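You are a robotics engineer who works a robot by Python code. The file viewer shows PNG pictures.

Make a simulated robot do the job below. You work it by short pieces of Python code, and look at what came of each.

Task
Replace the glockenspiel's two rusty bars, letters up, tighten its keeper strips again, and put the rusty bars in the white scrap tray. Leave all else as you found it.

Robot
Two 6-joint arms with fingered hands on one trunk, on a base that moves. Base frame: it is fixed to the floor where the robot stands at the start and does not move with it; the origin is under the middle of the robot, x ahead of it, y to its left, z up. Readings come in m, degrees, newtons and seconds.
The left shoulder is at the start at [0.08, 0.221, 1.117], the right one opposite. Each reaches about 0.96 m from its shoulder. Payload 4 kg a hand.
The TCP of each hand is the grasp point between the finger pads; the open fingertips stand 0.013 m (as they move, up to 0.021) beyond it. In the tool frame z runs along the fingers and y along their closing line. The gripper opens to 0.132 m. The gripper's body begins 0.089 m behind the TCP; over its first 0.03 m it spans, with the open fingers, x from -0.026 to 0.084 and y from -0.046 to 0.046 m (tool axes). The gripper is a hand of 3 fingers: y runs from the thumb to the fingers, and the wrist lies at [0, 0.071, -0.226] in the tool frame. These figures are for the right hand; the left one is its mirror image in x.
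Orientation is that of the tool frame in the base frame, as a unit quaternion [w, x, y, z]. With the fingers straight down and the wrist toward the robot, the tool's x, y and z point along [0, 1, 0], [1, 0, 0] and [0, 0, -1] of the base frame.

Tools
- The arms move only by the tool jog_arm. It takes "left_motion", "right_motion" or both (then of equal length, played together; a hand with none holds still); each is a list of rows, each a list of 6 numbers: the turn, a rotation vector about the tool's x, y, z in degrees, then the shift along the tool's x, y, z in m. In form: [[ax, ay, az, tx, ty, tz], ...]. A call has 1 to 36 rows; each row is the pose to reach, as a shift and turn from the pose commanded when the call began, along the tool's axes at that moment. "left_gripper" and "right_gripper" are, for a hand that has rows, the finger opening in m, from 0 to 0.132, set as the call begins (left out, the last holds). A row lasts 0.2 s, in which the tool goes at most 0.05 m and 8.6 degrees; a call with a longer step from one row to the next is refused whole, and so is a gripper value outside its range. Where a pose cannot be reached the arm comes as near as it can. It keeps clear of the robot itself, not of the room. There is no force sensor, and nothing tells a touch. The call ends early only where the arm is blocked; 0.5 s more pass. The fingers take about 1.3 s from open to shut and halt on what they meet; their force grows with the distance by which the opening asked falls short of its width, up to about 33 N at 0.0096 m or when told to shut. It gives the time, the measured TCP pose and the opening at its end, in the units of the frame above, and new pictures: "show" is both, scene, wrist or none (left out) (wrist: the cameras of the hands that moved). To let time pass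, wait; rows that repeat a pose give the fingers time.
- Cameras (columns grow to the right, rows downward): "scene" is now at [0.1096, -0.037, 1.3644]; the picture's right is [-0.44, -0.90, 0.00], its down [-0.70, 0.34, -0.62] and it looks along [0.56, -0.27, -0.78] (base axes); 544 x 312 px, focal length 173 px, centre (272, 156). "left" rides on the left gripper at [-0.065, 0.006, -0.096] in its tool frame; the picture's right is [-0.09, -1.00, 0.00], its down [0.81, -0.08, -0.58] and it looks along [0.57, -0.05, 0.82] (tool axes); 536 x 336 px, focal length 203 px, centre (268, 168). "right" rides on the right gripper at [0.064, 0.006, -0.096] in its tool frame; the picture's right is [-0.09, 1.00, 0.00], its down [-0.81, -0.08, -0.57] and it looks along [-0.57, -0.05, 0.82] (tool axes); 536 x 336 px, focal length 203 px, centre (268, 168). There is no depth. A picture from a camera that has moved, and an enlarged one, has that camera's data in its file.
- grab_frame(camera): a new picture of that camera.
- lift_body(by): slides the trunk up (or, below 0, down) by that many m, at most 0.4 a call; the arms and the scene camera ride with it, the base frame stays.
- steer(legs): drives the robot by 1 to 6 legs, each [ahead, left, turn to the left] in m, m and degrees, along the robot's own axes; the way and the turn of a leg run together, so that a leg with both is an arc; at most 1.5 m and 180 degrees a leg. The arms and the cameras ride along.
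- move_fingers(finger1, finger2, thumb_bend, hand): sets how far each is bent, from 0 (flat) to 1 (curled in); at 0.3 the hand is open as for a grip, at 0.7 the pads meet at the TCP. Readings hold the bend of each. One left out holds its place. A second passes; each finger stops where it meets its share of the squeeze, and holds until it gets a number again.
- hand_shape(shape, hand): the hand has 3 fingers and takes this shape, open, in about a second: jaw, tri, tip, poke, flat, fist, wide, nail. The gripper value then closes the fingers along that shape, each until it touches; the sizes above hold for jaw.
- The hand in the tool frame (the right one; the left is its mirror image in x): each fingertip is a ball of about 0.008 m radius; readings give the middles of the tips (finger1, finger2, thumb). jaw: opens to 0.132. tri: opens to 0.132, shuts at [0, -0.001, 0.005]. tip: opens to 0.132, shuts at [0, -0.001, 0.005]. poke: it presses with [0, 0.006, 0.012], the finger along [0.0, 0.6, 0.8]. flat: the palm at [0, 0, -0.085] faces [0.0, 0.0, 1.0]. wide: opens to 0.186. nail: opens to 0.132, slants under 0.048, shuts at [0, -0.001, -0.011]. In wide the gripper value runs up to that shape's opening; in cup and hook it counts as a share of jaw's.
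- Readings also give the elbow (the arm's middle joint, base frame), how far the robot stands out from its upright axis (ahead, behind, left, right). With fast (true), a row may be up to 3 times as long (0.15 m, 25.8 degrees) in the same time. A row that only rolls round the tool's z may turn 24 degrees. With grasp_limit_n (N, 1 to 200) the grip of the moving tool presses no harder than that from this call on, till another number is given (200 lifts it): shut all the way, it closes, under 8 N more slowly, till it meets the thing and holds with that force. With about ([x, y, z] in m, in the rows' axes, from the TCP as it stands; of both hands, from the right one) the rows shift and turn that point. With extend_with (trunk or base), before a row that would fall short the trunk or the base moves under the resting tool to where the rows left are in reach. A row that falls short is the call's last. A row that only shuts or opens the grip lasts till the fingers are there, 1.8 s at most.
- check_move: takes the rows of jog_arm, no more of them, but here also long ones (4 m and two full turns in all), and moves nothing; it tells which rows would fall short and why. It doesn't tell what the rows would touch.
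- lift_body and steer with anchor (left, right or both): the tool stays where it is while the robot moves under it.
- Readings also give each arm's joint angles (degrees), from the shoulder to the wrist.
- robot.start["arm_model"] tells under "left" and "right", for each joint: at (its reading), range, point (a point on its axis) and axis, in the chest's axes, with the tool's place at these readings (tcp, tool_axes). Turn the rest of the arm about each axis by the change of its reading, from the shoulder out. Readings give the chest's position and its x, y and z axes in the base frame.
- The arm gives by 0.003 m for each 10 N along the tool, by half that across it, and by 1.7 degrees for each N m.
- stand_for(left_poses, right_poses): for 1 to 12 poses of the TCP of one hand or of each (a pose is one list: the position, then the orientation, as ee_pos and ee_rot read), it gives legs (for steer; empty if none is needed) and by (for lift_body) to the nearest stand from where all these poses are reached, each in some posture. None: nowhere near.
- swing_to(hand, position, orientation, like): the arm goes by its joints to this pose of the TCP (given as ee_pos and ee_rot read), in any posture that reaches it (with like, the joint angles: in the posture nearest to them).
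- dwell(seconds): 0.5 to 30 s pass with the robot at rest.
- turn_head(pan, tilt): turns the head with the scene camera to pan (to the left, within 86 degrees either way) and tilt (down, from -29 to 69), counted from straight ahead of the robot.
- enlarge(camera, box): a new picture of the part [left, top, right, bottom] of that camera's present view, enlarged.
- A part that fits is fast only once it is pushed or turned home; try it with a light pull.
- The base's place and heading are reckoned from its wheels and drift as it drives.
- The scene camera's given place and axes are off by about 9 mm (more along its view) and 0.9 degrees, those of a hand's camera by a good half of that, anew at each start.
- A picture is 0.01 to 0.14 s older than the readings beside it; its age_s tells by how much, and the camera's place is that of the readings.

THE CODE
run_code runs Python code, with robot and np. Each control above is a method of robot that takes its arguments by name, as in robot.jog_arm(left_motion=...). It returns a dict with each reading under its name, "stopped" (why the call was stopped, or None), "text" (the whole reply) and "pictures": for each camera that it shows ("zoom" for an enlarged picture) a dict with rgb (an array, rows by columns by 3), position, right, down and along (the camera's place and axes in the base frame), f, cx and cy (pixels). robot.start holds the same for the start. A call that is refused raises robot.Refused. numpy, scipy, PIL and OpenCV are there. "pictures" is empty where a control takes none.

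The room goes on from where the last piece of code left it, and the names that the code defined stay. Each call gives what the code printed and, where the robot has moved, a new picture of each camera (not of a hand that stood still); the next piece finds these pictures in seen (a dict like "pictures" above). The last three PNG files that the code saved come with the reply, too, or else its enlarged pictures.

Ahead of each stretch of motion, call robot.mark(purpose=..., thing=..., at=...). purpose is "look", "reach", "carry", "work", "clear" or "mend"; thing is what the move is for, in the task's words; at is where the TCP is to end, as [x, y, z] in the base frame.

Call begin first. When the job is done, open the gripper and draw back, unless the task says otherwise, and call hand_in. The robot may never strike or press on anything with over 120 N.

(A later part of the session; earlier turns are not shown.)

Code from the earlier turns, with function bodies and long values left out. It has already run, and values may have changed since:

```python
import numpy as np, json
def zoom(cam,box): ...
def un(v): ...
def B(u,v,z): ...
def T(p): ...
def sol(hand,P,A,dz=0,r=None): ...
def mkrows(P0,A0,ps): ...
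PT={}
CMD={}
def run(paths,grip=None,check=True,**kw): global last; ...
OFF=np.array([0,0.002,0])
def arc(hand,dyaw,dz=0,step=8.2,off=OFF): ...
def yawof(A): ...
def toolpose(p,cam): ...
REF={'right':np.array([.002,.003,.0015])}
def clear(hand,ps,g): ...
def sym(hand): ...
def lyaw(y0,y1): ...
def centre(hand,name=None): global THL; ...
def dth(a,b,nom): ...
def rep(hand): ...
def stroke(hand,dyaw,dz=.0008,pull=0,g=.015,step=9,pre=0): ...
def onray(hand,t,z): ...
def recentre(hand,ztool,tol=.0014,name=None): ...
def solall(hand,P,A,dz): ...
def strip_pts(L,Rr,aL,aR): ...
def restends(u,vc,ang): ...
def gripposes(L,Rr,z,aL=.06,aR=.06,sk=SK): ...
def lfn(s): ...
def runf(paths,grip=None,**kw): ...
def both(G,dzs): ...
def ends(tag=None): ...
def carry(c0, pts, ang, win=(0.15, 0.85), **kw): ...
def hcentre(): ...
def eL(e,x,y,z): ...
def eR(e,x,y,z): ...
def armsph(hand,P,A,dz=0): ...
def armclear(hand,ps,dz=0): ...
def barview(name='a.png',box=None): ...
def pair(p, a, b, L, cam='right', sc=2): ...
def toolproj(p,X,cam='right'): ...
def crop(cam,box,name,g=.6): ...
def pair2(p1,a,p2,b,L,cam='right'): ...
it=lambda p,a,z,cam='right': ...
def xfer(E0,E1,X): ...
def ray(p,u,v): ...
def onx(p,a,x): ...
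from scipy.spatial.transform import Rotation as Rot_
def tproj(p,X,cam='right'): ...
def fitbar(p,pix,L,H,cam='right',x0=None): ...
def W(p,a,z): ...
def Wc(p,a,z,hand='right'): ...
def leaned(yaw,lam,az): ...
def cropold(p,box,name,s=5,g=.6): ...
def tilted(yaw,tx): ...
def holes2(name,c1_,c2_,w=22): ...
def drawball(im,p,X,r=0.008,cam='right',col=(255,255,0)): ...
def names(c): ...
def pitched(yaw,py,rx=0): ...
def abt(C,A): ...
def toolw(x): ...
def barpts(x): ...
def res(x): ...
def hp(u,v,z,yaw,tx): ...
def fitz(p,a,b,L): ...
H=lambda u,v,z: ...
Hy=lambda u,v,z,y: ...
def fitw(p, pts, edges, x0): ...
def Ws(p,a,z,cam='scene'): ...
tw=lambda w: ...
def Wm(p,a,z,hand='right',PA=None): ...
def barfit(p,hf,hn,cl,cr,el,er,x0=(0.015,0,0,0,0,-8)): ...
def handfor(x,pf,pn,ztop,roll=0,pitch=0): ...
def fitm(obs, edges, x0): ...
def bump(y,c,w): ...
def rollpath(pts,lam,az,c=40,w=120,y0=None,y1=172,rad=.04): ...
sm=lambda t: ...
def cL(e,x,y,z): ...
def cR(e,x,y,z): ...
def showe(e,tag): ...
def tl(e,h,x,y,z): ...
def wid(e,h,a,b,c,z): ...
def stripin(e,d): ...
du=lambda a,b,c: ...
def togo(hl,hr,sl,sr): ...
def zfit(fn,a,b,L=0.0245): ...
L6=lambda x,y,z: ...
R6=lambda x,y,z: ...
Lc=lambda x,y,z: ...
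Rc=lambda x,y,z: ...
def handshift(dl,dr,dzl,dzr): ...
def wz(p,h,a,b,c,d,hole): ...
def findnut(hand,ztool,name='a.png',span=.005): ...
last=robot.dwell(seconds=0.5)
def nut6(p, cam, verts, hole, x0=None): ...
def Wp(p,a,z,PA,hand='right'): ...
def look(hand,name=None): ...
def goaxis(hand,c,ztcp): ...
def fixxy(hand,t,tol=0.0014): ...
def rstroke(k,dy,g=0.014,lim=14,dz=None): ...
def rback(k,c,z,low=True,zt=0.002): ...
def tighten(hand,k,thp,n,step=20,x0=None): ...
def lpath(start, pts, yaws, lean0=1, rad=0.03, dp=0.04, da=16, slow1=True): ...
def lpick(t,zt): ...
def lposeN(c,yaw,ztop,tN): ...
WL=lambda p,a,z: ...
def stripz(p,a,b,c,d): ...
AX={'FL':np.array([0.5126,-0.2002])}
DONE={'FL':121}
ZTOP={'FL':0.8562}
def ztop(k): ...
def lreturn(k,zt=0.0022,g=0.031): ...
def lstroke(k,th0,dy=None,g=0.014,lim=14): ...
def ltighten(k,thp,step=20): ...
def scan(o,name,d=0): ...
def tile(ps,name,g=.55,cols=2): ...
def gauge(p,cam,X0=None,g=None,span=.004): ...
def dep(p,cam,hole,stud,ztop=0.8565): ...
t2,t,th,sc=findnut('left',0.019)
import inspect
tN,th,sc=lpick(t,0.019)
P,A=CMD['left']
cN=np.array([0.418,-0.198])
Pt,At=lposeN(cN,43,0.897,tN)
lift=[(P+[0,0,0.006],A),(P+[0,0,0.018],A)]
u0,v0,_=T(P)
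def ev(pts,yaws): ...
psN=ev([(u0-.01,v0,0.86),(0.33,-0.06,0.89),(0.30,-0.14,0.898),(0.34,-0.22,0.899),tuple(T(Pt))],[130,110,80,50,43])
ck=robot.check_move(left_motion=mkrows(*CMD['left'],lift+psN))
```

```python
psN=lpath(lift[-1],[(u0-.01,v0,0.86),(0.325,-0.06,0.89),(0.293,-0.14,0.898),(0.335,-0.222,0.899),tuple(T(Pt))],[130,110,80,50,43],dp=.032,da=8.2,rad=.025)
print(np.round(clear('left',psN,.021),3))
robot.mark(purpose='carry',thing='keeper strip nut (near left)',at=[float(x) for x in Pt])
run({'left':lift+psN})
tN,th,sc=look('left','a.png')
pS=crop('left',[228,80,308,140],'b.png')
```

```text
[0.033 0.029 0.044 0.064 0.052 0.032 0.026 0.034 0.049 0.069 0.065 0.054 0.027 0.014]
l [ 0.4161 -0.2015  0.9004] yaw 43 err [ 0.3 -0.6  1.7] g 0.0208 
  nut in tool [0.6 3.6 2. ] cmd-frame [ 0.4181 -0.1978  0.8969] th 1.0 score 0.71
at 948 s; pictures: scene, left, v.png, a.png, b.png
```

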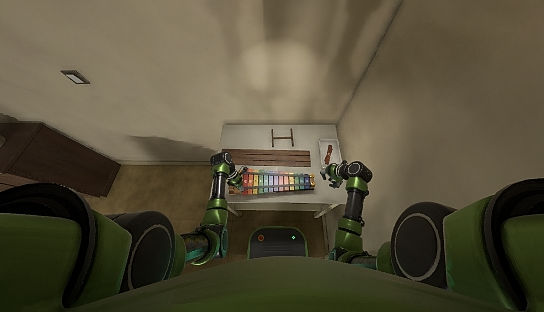

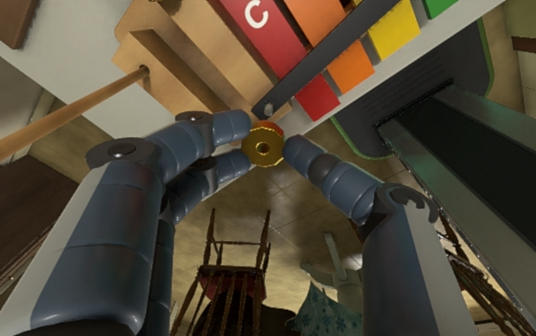

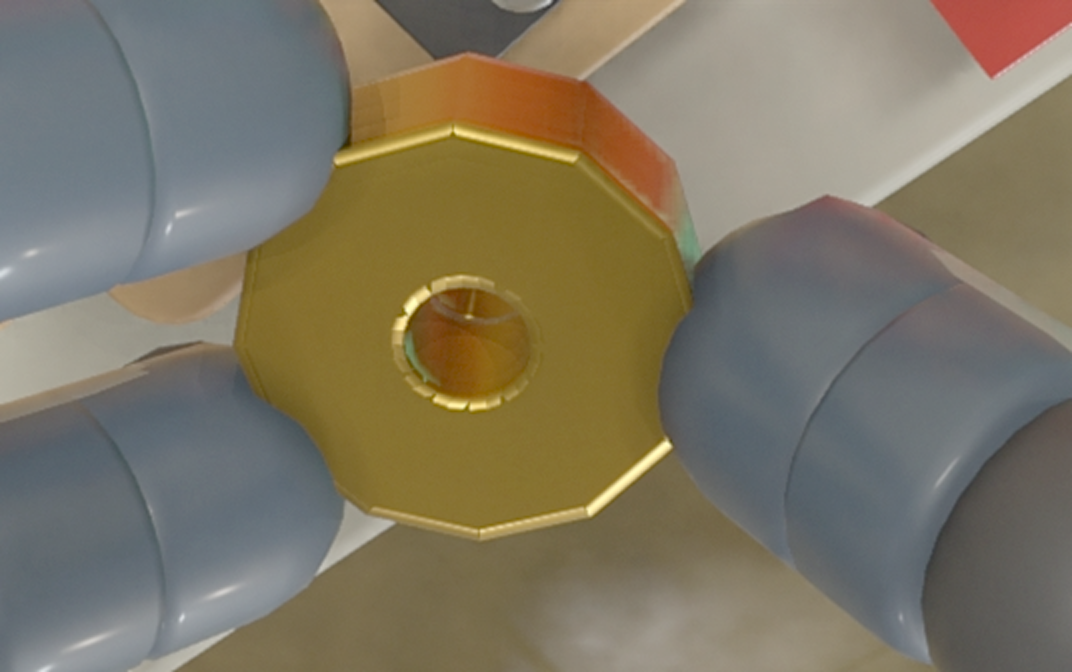

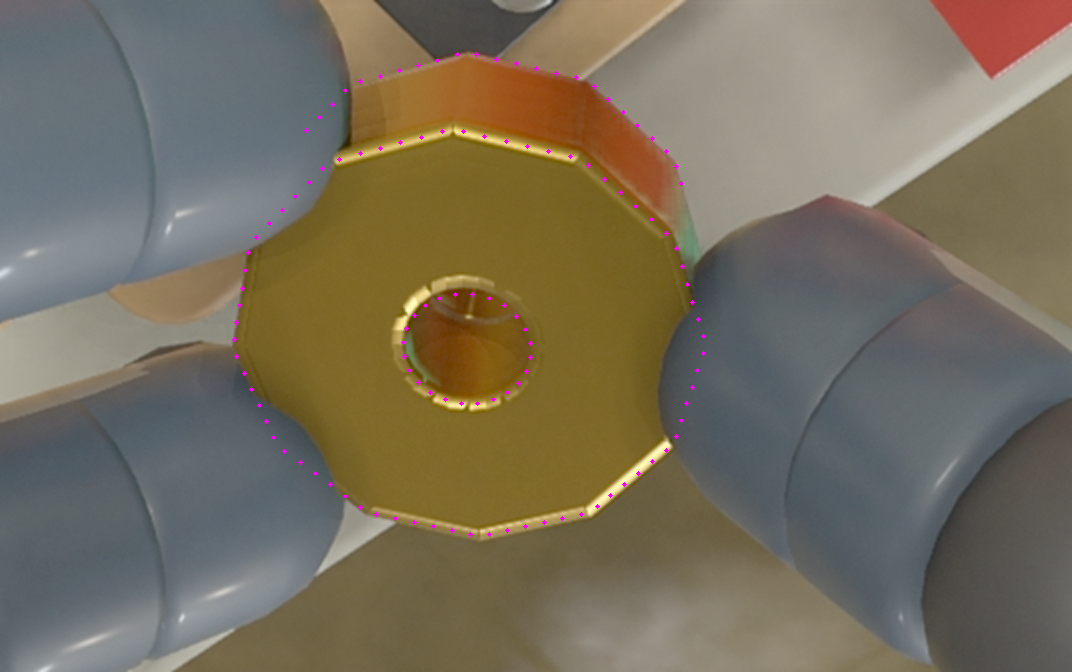

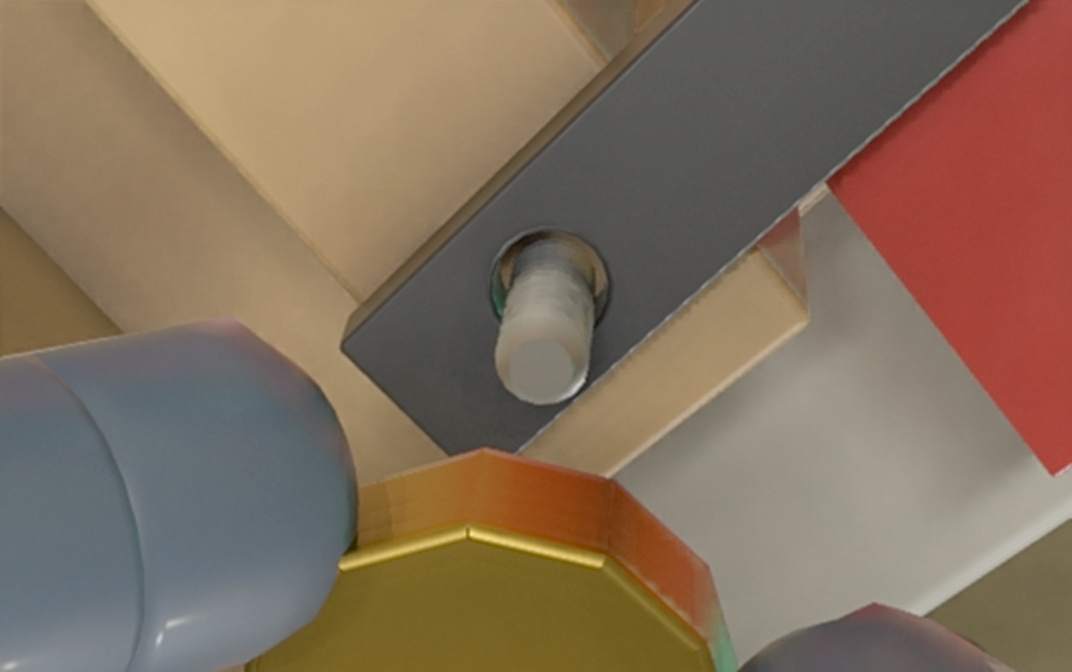

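```python
zs=stripz(pS,(343,347),(698,0),(560,415),(1028,0)); print('strip z',zs)
for z in (0.851,0.8525,0.854,zs+0.0105,zs+0.0115):
    print(z,T(WL(pS,(542,368),z)))
print('hole',T(WL(pS,(549,285),zs)), T(WL(pS,(549,285),0.842)))
Pm,Am=toolpose(pS,'left'); print('nut actual',T(Pm+Am@tN))
```

```text
strip z 0.8389127613815947
0.851 [ 0.3781 -0.2687  0.851 ]
0.8525 [ 0.3784 -0.2693  0.8525]
0.854 [ 0.3787 -0.2698  0.854 ]
0.8494127613815946 [ 0.3778 -0.2682  0.8494]
0.8504127613815946 [ 0.378  -0.2685  0.8504]
hole [ 0.3788 -0.2693  0.8389] [ 0.3794 -0.2703  0.842 ]
nut actual [ 0.4182 -0.1983  0.8984]
at 948 s; pictures: none, as the robot has not moved
```

```python
for z in (0.8494,0.851,0.8525,0.854):
    print(z,WL(pS,(542,368),z))
print('hole',WL(pS,(549,285),zs), WL(pS,(549,285),0.8405),WL(pS,(549,285),0.842))
P,A=CMD['left']; print('nut cmd frame',T(P+A@tN))
# stud diameter check & stud base
for z in (0.8494,0.851,0.8525): print(z,np.linalg.norm(WL(pS,(496,358),z-.001)-WL(pS,(589,358),z-.001)))
print(np.linalg.norm(WL(pS,(490,285),zs)-WL(pS,(609,285),zs)))
```

```text
0.8494 [ 0.4186 -0.1985  0.8494]
0.851 [ 0.419 -0.199  0.851]
0.8525 [ 0.4194 -0.1995  0.8525]
0.854 [ 0.4198 -0.1999  0.854 ]
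hole [ 0.4198 -0.1994  0.8389] [ 0.4202 -0.1999  0.8405] [ 0.4206 -0.2003  0.842 ]
nut cmd frame [ 0.4181 -0.1978  0.8969]
0.8494 0.0060479522106272636
0.851 0.005979651754251599
0.8525 0.005915620076399344
0.00808894650344427
at 948 s; pictures: none, as the robot has not moved
```

```python
cN=np.array([0.4194,-0.1993])
Ph,Ah=lposeN(cN,43,0.8705,tN)
P,A=CMD['left']
ps=[(P+(Ph-P)*np.array([.7,.7,.45]),Ah),(P+(Ph-P)*np.array([1,1,.85]),Ah),(Ph,Ah)]
print(clear('left',ps,.021))
run({'left':ps})
tN,th,sc=look('left','a.png')
pH=crop('left',[213,60,353,150],'b.png')
```

```text
[0.0154 0.0159 0.0159]
l [ 0.4178 -0.2026  0.8727] yaw 43 err [ 0.6 -0.3  0.5] g 0.0197 
  nut in tool [1.1 3.5 3.3] cmd-frame [ 0.419  -0.1989  0.8692] th 28.8 score 0.77
at 949 s; pictures: scene, left, v.png, a.png, b.png
```

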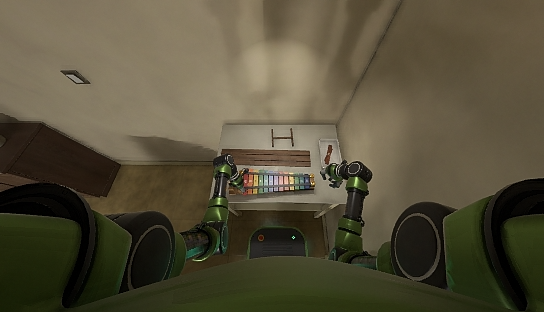

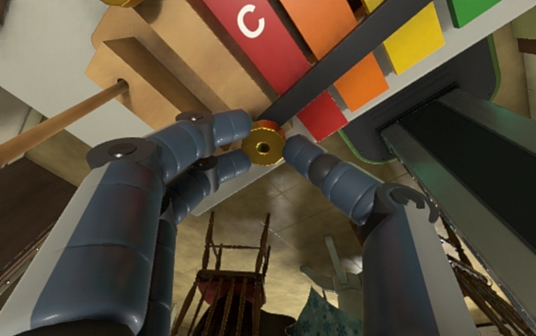

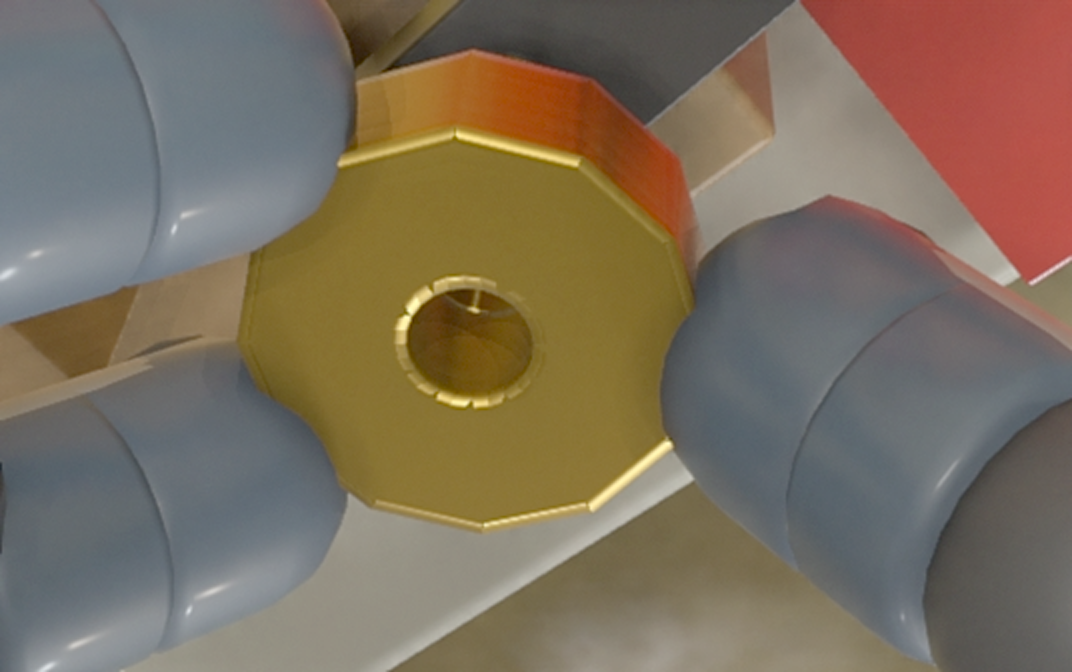

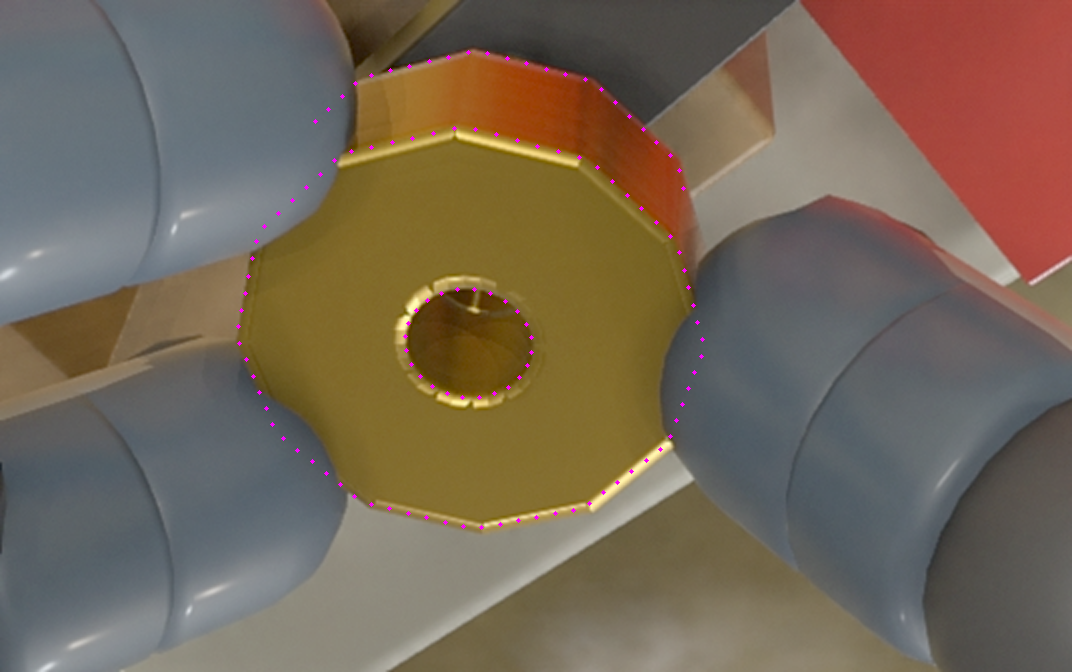

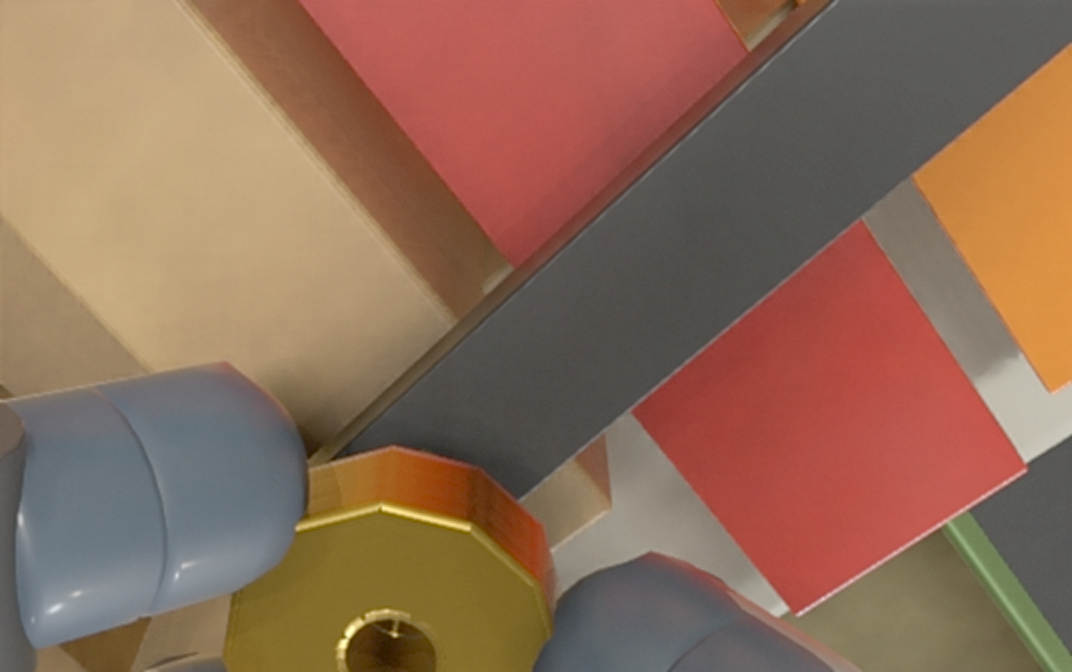

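```python
zs2=stripz(pH,(345,452),(838,0),(522,497),(1072,42)); print('strip z',zs2)
a,b,c,d=[WL(pH,q,zs2) for q in [(345,452),(838,0),(522,497),(1072,42)]]
m0=(a+c)/2; dirv=un((b-a)+(d-c)); nrm=np.array([-dirv[1],dirv[0],0])
P,A=CMD['left']; nn=T(P+A@tN); print('nut',nn,'offset from strip centre line',(nn-m0)@nrm*1000,'dir',dirv)
print('C edge now',WL(pH,(633,412),zs2-.009),WL(pH,(796,615),zs2-.009), 'post',WL(pH,(611,508),zs2-.012))
CMD_=CMD['left']; CMD['left']=(Pt,At)
print('C edge before',WL(pS,(828,182),zs-.009),WL(pS,(1054,476),zs-.009),'post',WL(pS,(808,320),zs-.012))
a,b,c,d=[WL(pS,q,zs) for q in [(343,347),(698,0),(560,415),(1028,0)]]; m0=(a+c)/2
print('stud offset from centre line before',(np.r_[0.4194,-0.1993,0]-m0*[1,1,0])@nrm*1000)
CMD['left']=CMD_
```

```text
strip z 0.8377778601858528
nut [ 0.419  -0.1989  0.8692] offset from strip centre line 1.0738656348068336 dir [ 0.0412 -0.9992  0.    ]
C edge now [ 0.4079 -0.2152  0.8288] [ 0.3801 -0.2147  0.8288] post [ 0.4002 -0.2069  0.8258]
C edge before [ 0.4105 -0.2164  0.8299] [ 0.3822 -0.216   0.8299] post [ 0.4026 -0.2087  0.8269]
stud offset from centre line before -0.09830993849729433
at 949 s; pictures: none, as the robot has not moved
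```

```python
def Wm(p,a,z):
    P0,A0=toolpose(p,'left'); o=P0+A0@it(p,a,0.0,'left'); d=A0@(it(p,a,0.1,'left')-it(p,a,0.0,'left')); return T(o+d*(z-o[2])/d[2])
for z in (0.839,0.8405,0.842):
    out=[]
    for p,e,cc in [(pS,[(343,347),(698,0),(560,415),(1028,0)],[(828,182),(1054,476),(808,320)]),(pH,[(345,452),(838,0),(522,497),(1072,42)],[(633,412),(796,615),(611,508)])]:
        a,b,c,d=[Wm(p,q,z) for q in e]; m0=(a+c)/2
        w=((a-c)@nrm+(b-d)@nrm)/2
        if p is pS: X=Wm(p,(542,368),z+0.012)
        else:
            Pm,Am=toolpose(p,'left'); X=T(Pm+Am@tN)
        Cc=Wm(p,cc[0],z-.008); C2=Wm(p,cc[1],z-.008)
        print(z,'w %.2f'%(w*1000),'X',X,'off %.2f'%((X-m0)@nrm*1000),'to C %.2f'%((Cc-X)@dirv*1000),'Cend',C2)
```

```text
0.839 w 14.03 X [ 0.4189 -0.1991  0.851 ] off -0.53 to C 17.56 Cend [ 0.3824 -0.2166  0.831 ]
0.839 w 13.85 X [ 0.4204 -0.1992  0.8696] off 0.79 to C 16.31 Cend [ 0.3827 -0.2156  0.831 ]
0.8405 w 13.89 X [ 0.4193 -0.1995  0.8525] off -0.50 to C 17.34 Cend [ 0.3831 -0.2168  0.8325]
0.8405 w 13.69 X [ 0.4204 -0.1992  0.8696] off 0.34 to C 16.65 Cend [ 0.3836 -0.216   0.8325]
0.842 w 13.75 X [ 0.4197 -0.2     0.854 ] off -0.46 to C 17.11 Cend [ 0.3838 -0.2171  0.834 ]
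0.842 w 13.52 X [ 0.4204 -0.1992  0.8696] off -0.12 to C 16.99 Cend [ 0.3844 -0.2163  0.834 ]
at 949 s; pictures: none, as the robot has not moved
```

```python
P,A=CMD['left']; d=du(-0.0007,0.0005,0)
run({'left':[(P+d+[0,0,-0.005],A),(P+d+[0,0,-0.010],A),(P+d+[0,0,-0.013],A)]})
tN,th,sc=look('left','a.png'); print(last['left_fingertips'])
```

```text
l [ 0.4186 -0.2028  0.8616] yaw 43 err [ 2.1 -0.9  2.4] g 0.0199 
  nut in tool [1.7 3.6 3.3] cmd-frame [ 0.418  -0.1979  0.8562] th 30.0 score 0.74
[[-0.0122, 0.0172, 0.0054], [0.0123, 0.0158, 0.0041], [-0.0002, -0.0163, 0.003]]
at 950 s; pictures: scene, left, v.png, a.png
```

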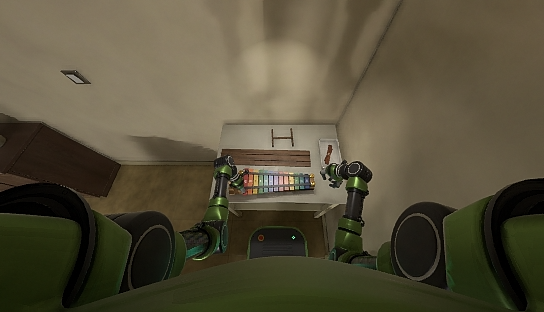

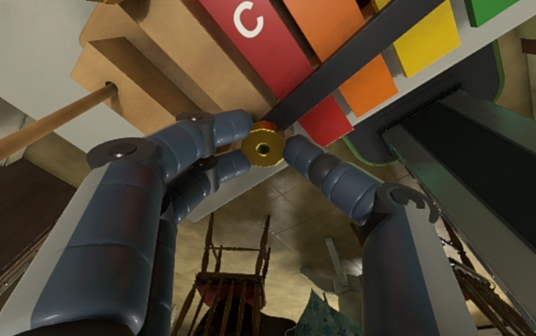

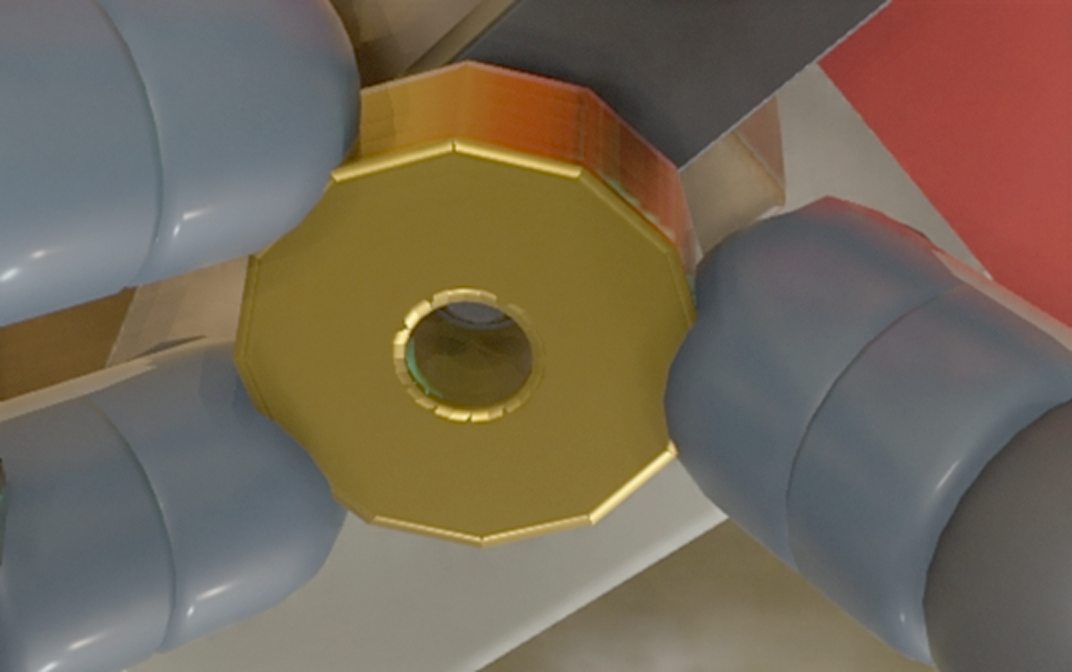

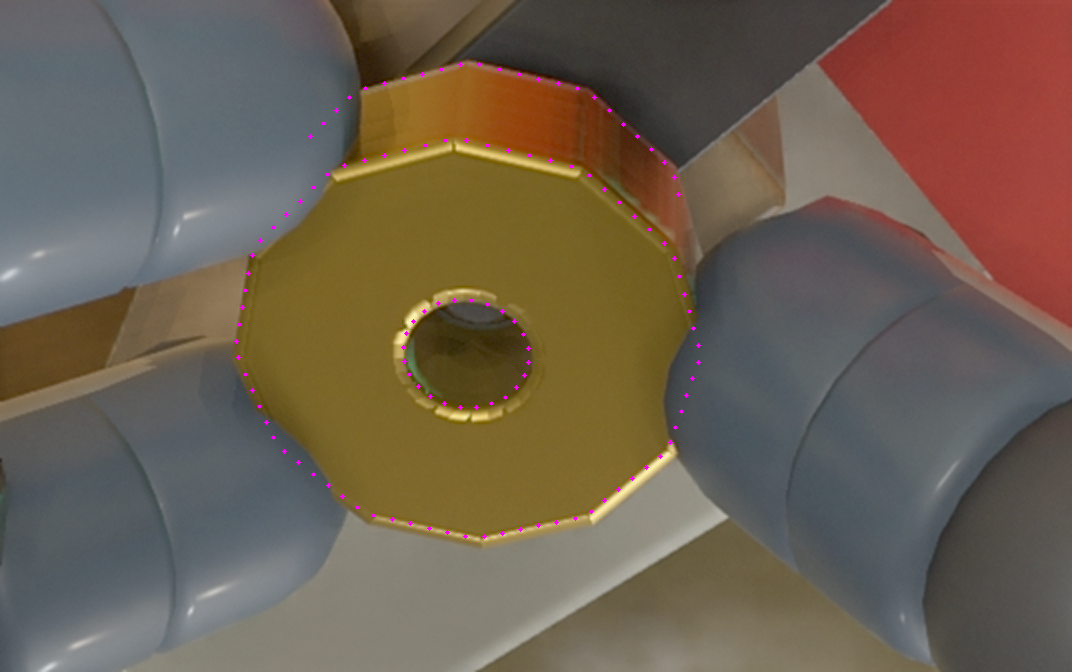

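```python
p=zoom('left',[218,115,322,180]); Pm,Am=toolpose(p,'left'); print('nut measured',T(Pm+Am@tN), 'tilt err',np.degrees(Rot_.from_matrix(CMD['left'][1].T@Am).as_rotvec()))
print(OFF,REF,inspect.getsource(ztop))
P,A=CMD['left']
ps=arc('left',-120,dz=.0002,step=8.5,off=np.r_[tN[:2]*[.6,.9],tN[2]])
print(np.round(clear('left',ps,.021),3), np.round(armclear('left',ps),3))
print([np.round(sol('left',*q)[0][5]) for q in ps])
```

```text
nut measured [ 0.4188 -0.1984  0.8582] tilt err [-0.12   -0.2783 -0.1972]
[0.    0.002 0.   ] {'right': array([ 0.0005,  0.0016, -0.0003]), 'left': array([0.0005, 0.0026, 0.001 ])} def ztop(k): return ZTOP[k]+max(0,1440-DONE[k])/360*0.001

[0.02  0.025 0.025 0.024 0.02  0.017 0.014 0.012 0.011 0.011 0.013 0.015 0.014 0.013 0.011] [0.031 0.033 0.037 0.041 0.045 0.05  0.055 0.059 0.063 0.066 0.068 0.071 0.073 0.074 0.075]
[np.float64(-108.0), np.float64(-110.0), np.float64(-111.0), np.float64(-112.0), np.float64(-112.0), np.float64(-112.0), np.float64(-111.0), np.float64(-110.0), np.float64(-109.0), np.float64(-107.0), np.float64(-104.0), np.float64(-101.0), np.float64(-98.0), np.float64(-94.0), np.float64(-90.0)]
at 950 s; pictures: 1497_zoom.png
```

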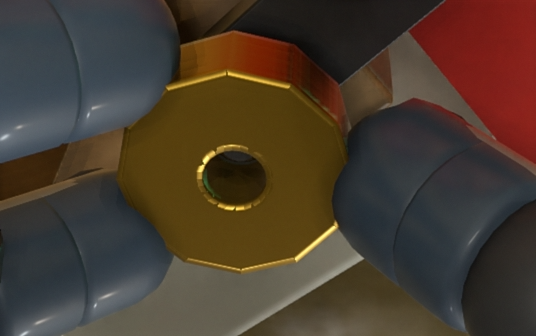

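```python
robot.mark(purpose='work',thing='keeper strip nut (near left)',at=[float(x) for x in ps[-1][0]])
th0=th
run({'left':ps},{'left':0.014},grasp_limit_n=11)
t,th1,sc=look('left','a.png'); print(dth(th0,th1,-116), sym('left'), last['left_fingertips'])
```

```text
l [ 0.4187 -0.1962  0.8603] yaw -77 err [ 2.4 -0.6  0.9] g 0.0198 
  nut in tool [2.  4.2 2.1] cmd-frame [ 0.4193 -0.1994  0.8577] th 8.0 score 0.74
-111.99934002751766 0.0001999999999999988 [[-0.012, 0.016, 0.0041], [0.0123, 0.0158, 0.0041], [0.0009, -0.0159, 0.0031]]
at 953 s; pictures: scene, left, v.png, a.png
```

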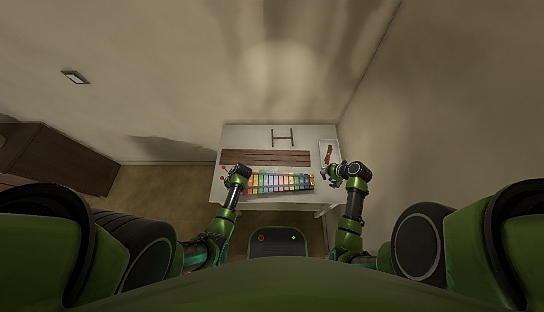

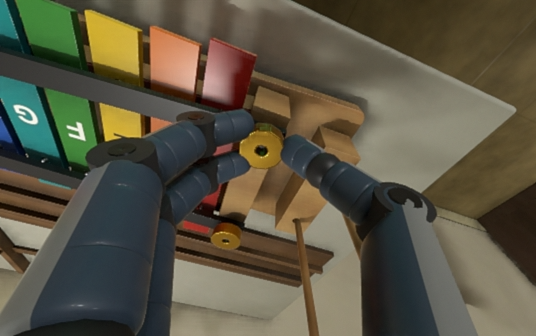

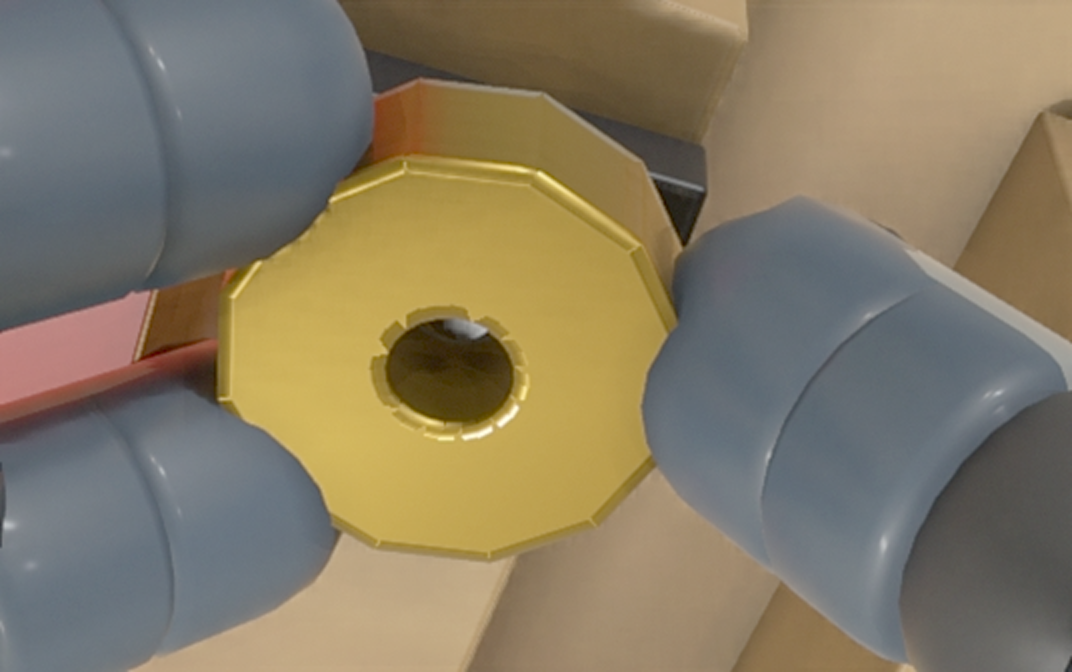

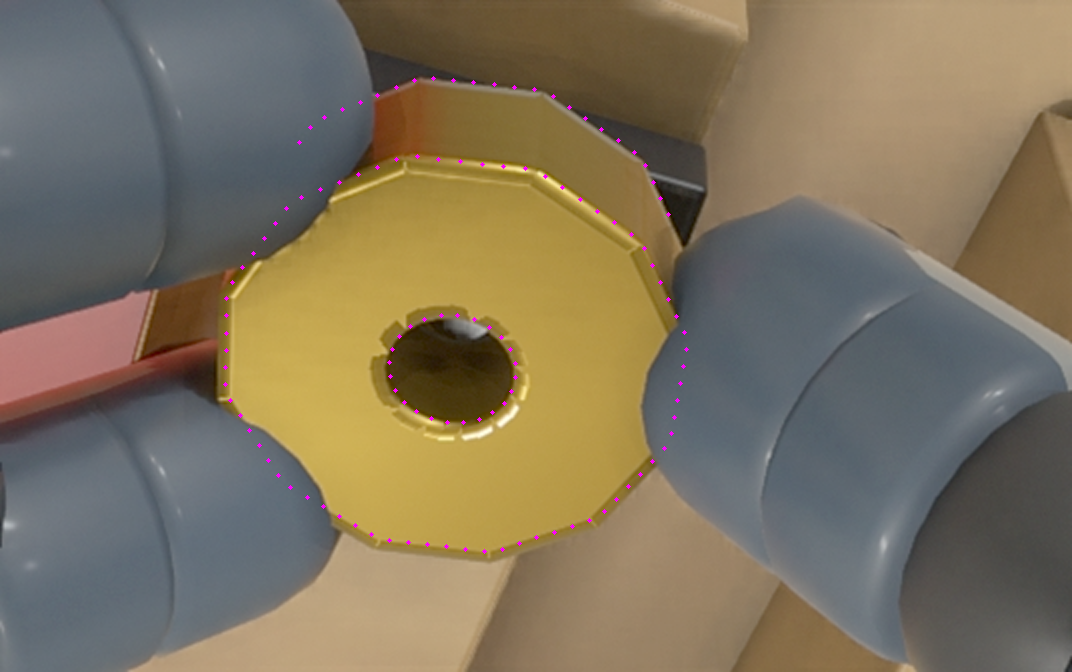

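```python
P,A=CMD['left']; p0=zoom('left',[218,115,322,180])
run({'left':[(P+[0,0,0.003],A),(P+[0,0,0.0045],A)]})
t,th1,sc=look('left','a.png'); print(last['left_fingertips'])
```

```text
l [ 0.4176 -0.1969  0.8613] yaw -77 err [ 1.3 -1.3 -2.6] g 0.0194 
  nut in tool [2.1 4.1 3.2] cmd-frame [ 0.4195 -0.1993  0.861 ] th 7.7 score 0.70
[[-0.0109, 0.017, 0.0044], [0.0123, 0.0158, 0.0041], [0.0009, -0.0159, 0.0031]]
at 954 s; pictures: scene, v.png, a.png
```

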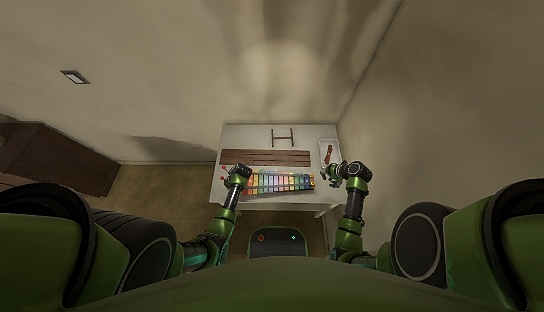

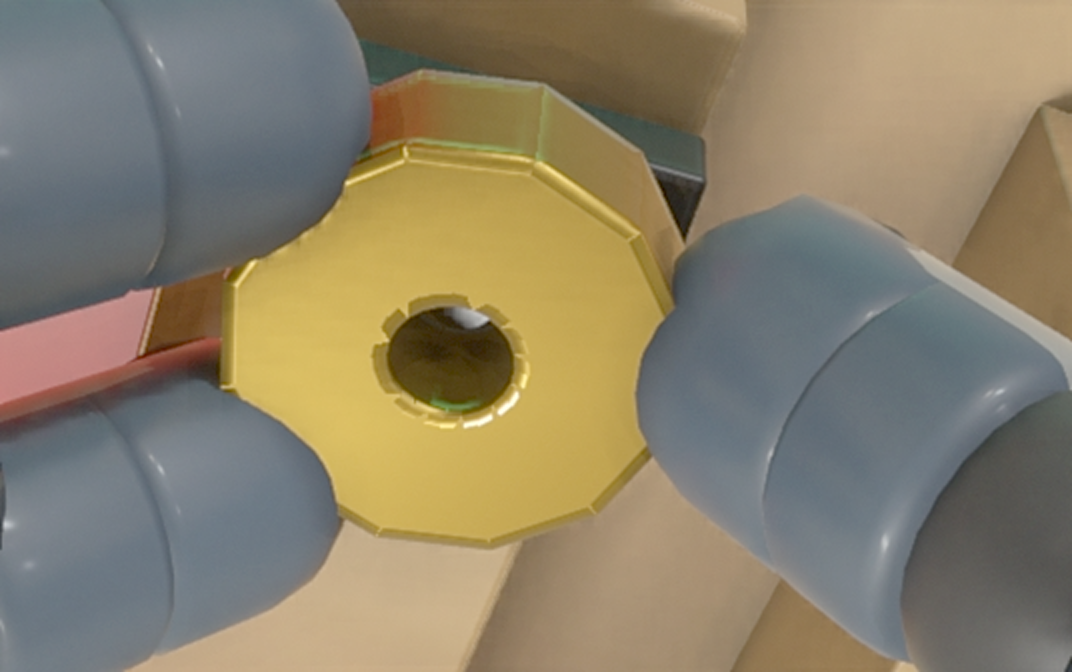

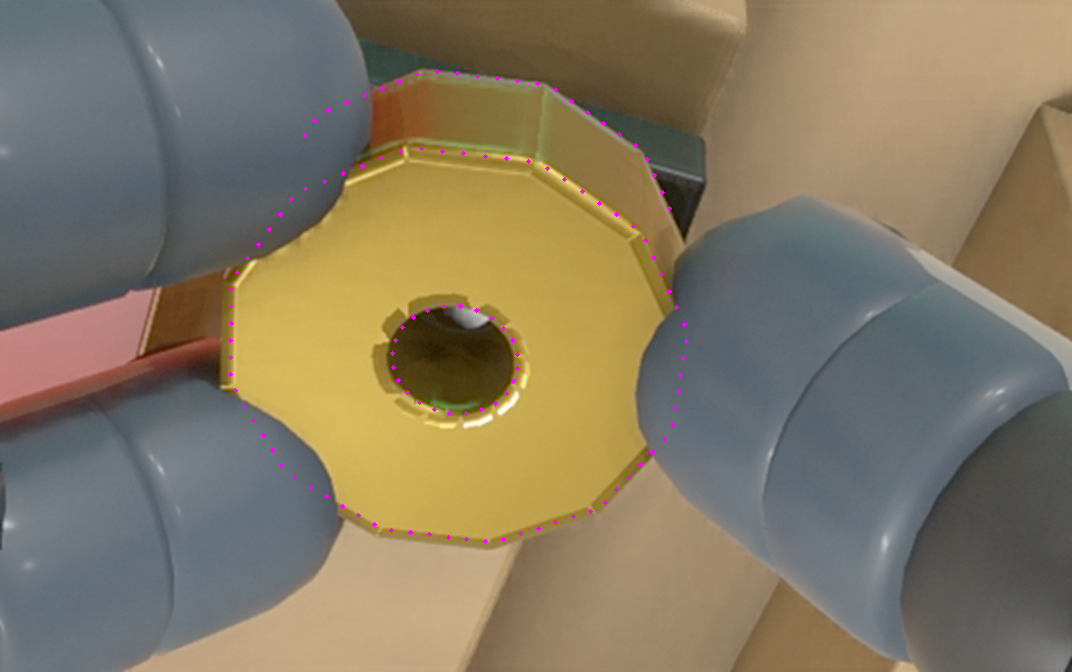

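```python
AX['NL']=np.array([0.4193,-0.1992]); DONE['NL']=112.; ZTOP['NL']=0.856
robot.mark(purpose='work',thing='keeper strip nut (near left)',at=[float(x) for x in B(0.4193,-0.1992,0.86)])
th0=lreturn('NL'); print(AX['NL'],last['left_fingertips'])
```

```text
l [ 0.419  -0.2009  0.8619] yaw 43 err [ 1.1 -0.3  0. ] g 0.0311 
  nut in tool [2.1 2.8 2.4] cmd-frame [ 0.4185 -0.197   0.8598] th 7.4 score 0.83
l [ 0.4185 -0.1998  0.8621] yaw 43 err [ 1.3 -0.8  0.2] g 0.0311 
[ 0.419  -0.1984] [[-0.0121, 0.0233, 0.0052], [0.0125, 0.0242, 0.0048], [-0.0003, -0.025, 0.0034]]
at 958 s; pictures: scene, left, v.png, a.png
```

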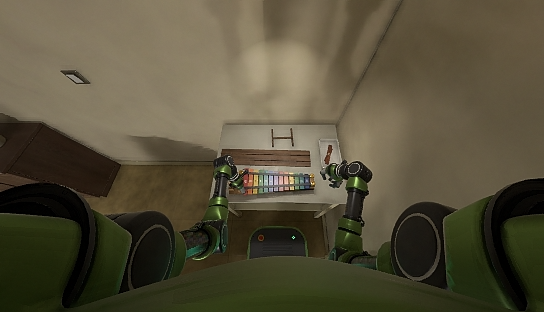

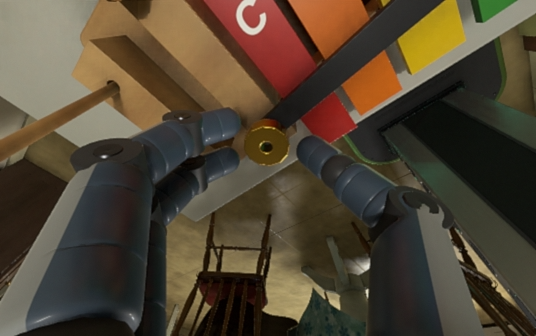

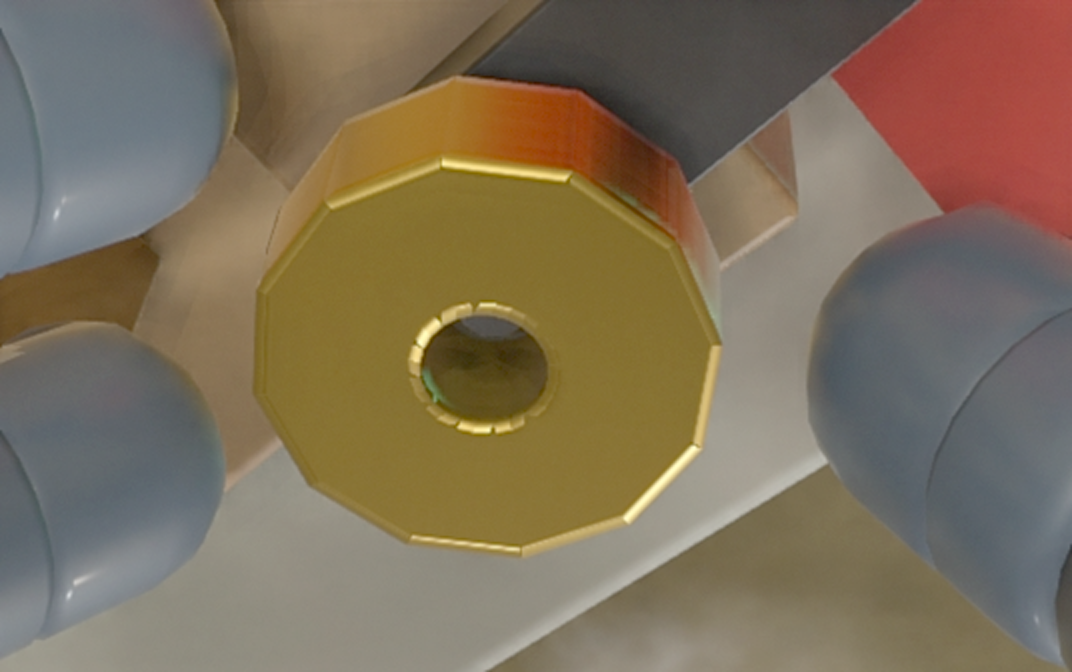

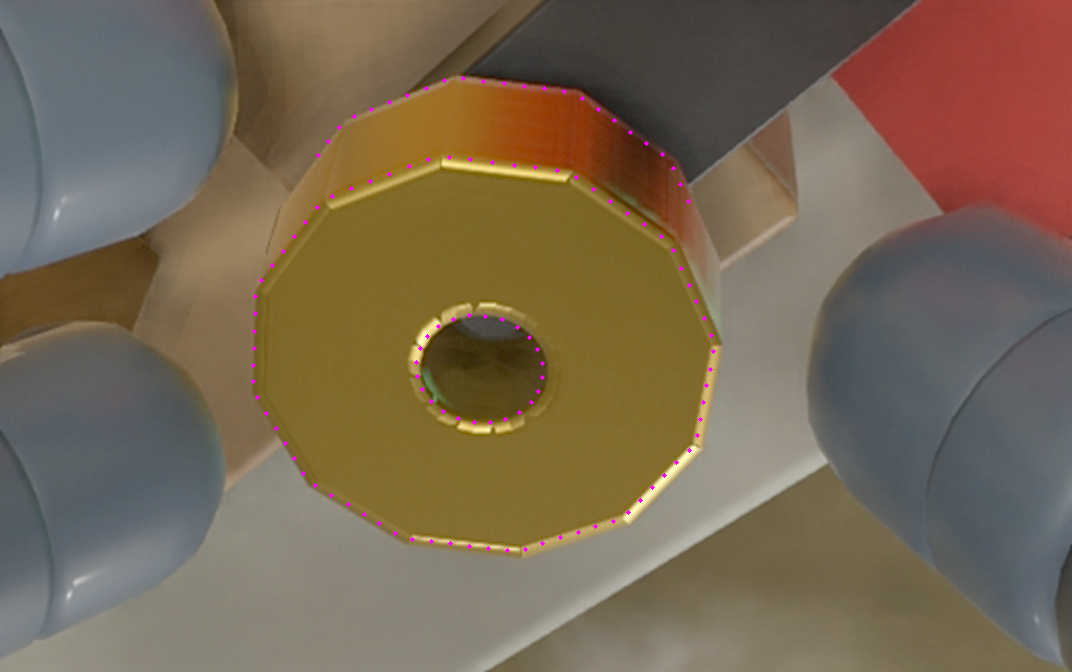

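```python
lstroke('NL',th0)
for i in range(2):
    th0=lreturn('NL'); lstroke('NL',th0)
print(AX['NL'],DONE['NL'])
```

```text
l [ 0.4201 -0.197   0.8613] yaw -77 err [ 1.9 -1.4 -0.3] g 0.0181 
  nut in tool [0.2 3.7 3.4] cmd-frame [ 0.4193 -0.1994  0.8583] th 8.3 score 0.70
  turned -119.1 done 231 sym 0.0033
l [ 0.4181 -0.2008  0.8619] yaw 43 err [ 0.6 -1.1  0.3] g 0.0296 
  nut in tool [0.2 1.6 2.1] cmd-frame [ 0.4185 -0.1984  0.8596] th 6.6 score 0.90
l [ 0.4202 -0.1979  0.8611] yaw -77 err [ 1.7 -1.4 -0.1] g 0.0191 
  nut in tool [-0.2  3.4  3.4] cmd-frame [ 0.4192 -0.1999  0.858 ] th 11.0 score 0.76
  turned -115.5 done 347 sym 0.0027
l [ 0.4185 -0.201   0.8608] yaw 43 err [ 1.2 -1.  -0.4] g 0.0322 
  nut in tool [-0.   2.   1.3] cmd-frame [ 0.4189 -0.1986  0.8601] th 12.3 score 0.89
l [ 0.4203 -0.1975  0.8623] yaw -77 err [ 1.9 -0.8  1.4] g 0.0178 
  nut in tool [0.8 3.8 3.4] cmd-frame [ 0.4202 -0.2004  0.8577] th 15.2 score 0.72
  turned -117.1 done 464 sym 0.0010
[ 0.4189 -0.1989] 463.7486590646272
at 977 s; pictures: scene, left, a.png, v.png
```

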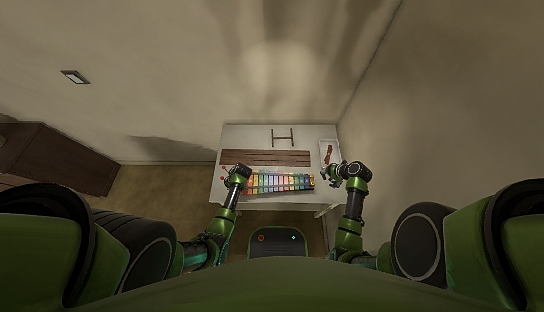

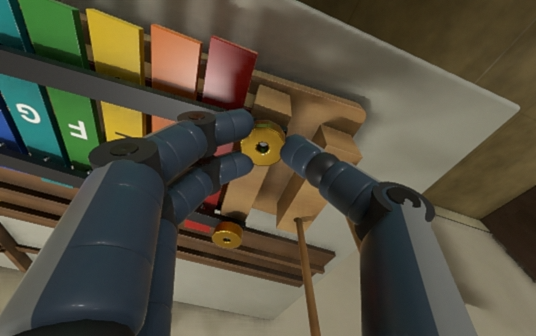

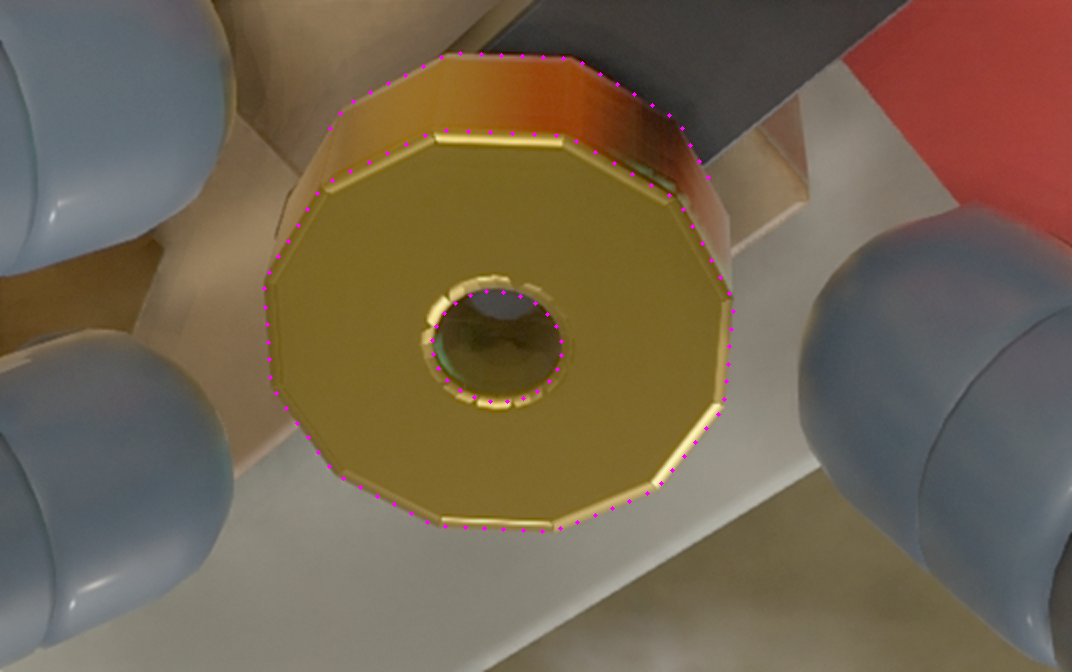

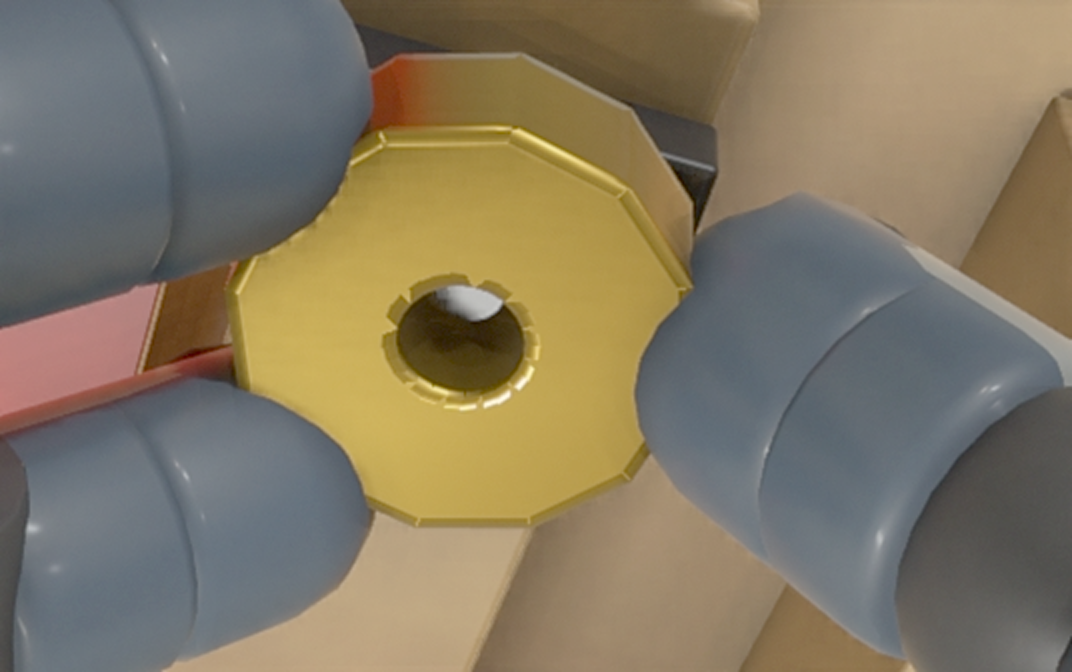

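```python
for i in range(4):
    th0=lreturn('NL'); lstroke('NL',th0)
print(AX['NL'],DONE['NL'])
```

```text
l [ 0.4194 -0.2008  0.8611] yaw 43 err [ 2.  -0.5  0.2] g 0.0299 
  nut in tool [0.3 1.2 1.7] cmd-frame [ 0.4182 -0.1991  0.8593] th 16.2 score 0.89
l [ 0.4199 -0.1975  0.8598] yaw -77 err [ 1.4 -0.6 -0.8] g 0.0179 
  nut in tool [0.8 3.7 3.5] cmd-frame [ 0.4202 -0.2005  0.8573] th 9.5 score 0.71
  turned -126.6 done 590 sym 0.0002
l [ 0.4194 -0.2022  0.8606] yaw 43 err [ 2.2 -1.6  0. ] g 0.032 
  nut in tool [0.8 2.6 1.2] cmd-frame [ 0.4185 -0.1982  0.8595] th 10.3 score 0.89
l [ 0.4193 -0.1983  0.86  ] yaw -77 err [ 1.2 -1.  -0.2] g 0.0187 
  nut in tool [1.7 3.4 3.5] cmd-frame [ 0.4207 -0.2004  0.857 ] th 18.7 score 0.75
  turned -111.6 done 702 sym 0.0019
l [ 0.4182 -0.2006  0.8601] yaw 43 err [ 1.1 -0.2 -0.2] g 0.032 
  nut in tool [-0.2  2.3  0.6] cmd-frame [ 0.4189 -0.1989  0.8598] th 19.5 score 0.88
l [ 0.4199 -0.1984  0.8595] yaw -77 err [ 1.8 -1.4 -0.4] g 0.0176 
  nut in tool [0.8 3.7 2.9] cmd-frame [ 0.4199 -0.2005  0.8572] th 17.5 score 0.73
  turned -122.0 done 824 sym 0.0018
l [ 0.4192 -0.2004  0.8606] yaw 43 err [1.9 0.  0.7] g 0.0305 
  nut in tool [-0.3  1.6  1.5] cmd-frame [ 0.4186 -0.1994  0.8585] th 21.2 score 0.88
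l [ 0.4196 -0.1975  0.8589] yaw -77 err [ 1.3 -0.3 -0.7] g 0.0185 
  nut in tool [0.2 3.6 3.1] cmd-frame [ 0.4194 -0.2007  0.8567] th 19.8 score 0.77
  turned -121.5 done 945 sym 0.0014
[ 0.4187 -0.1995] 945.4392055044307
at 1008 s; pictures: scene, a.png, v.png
```

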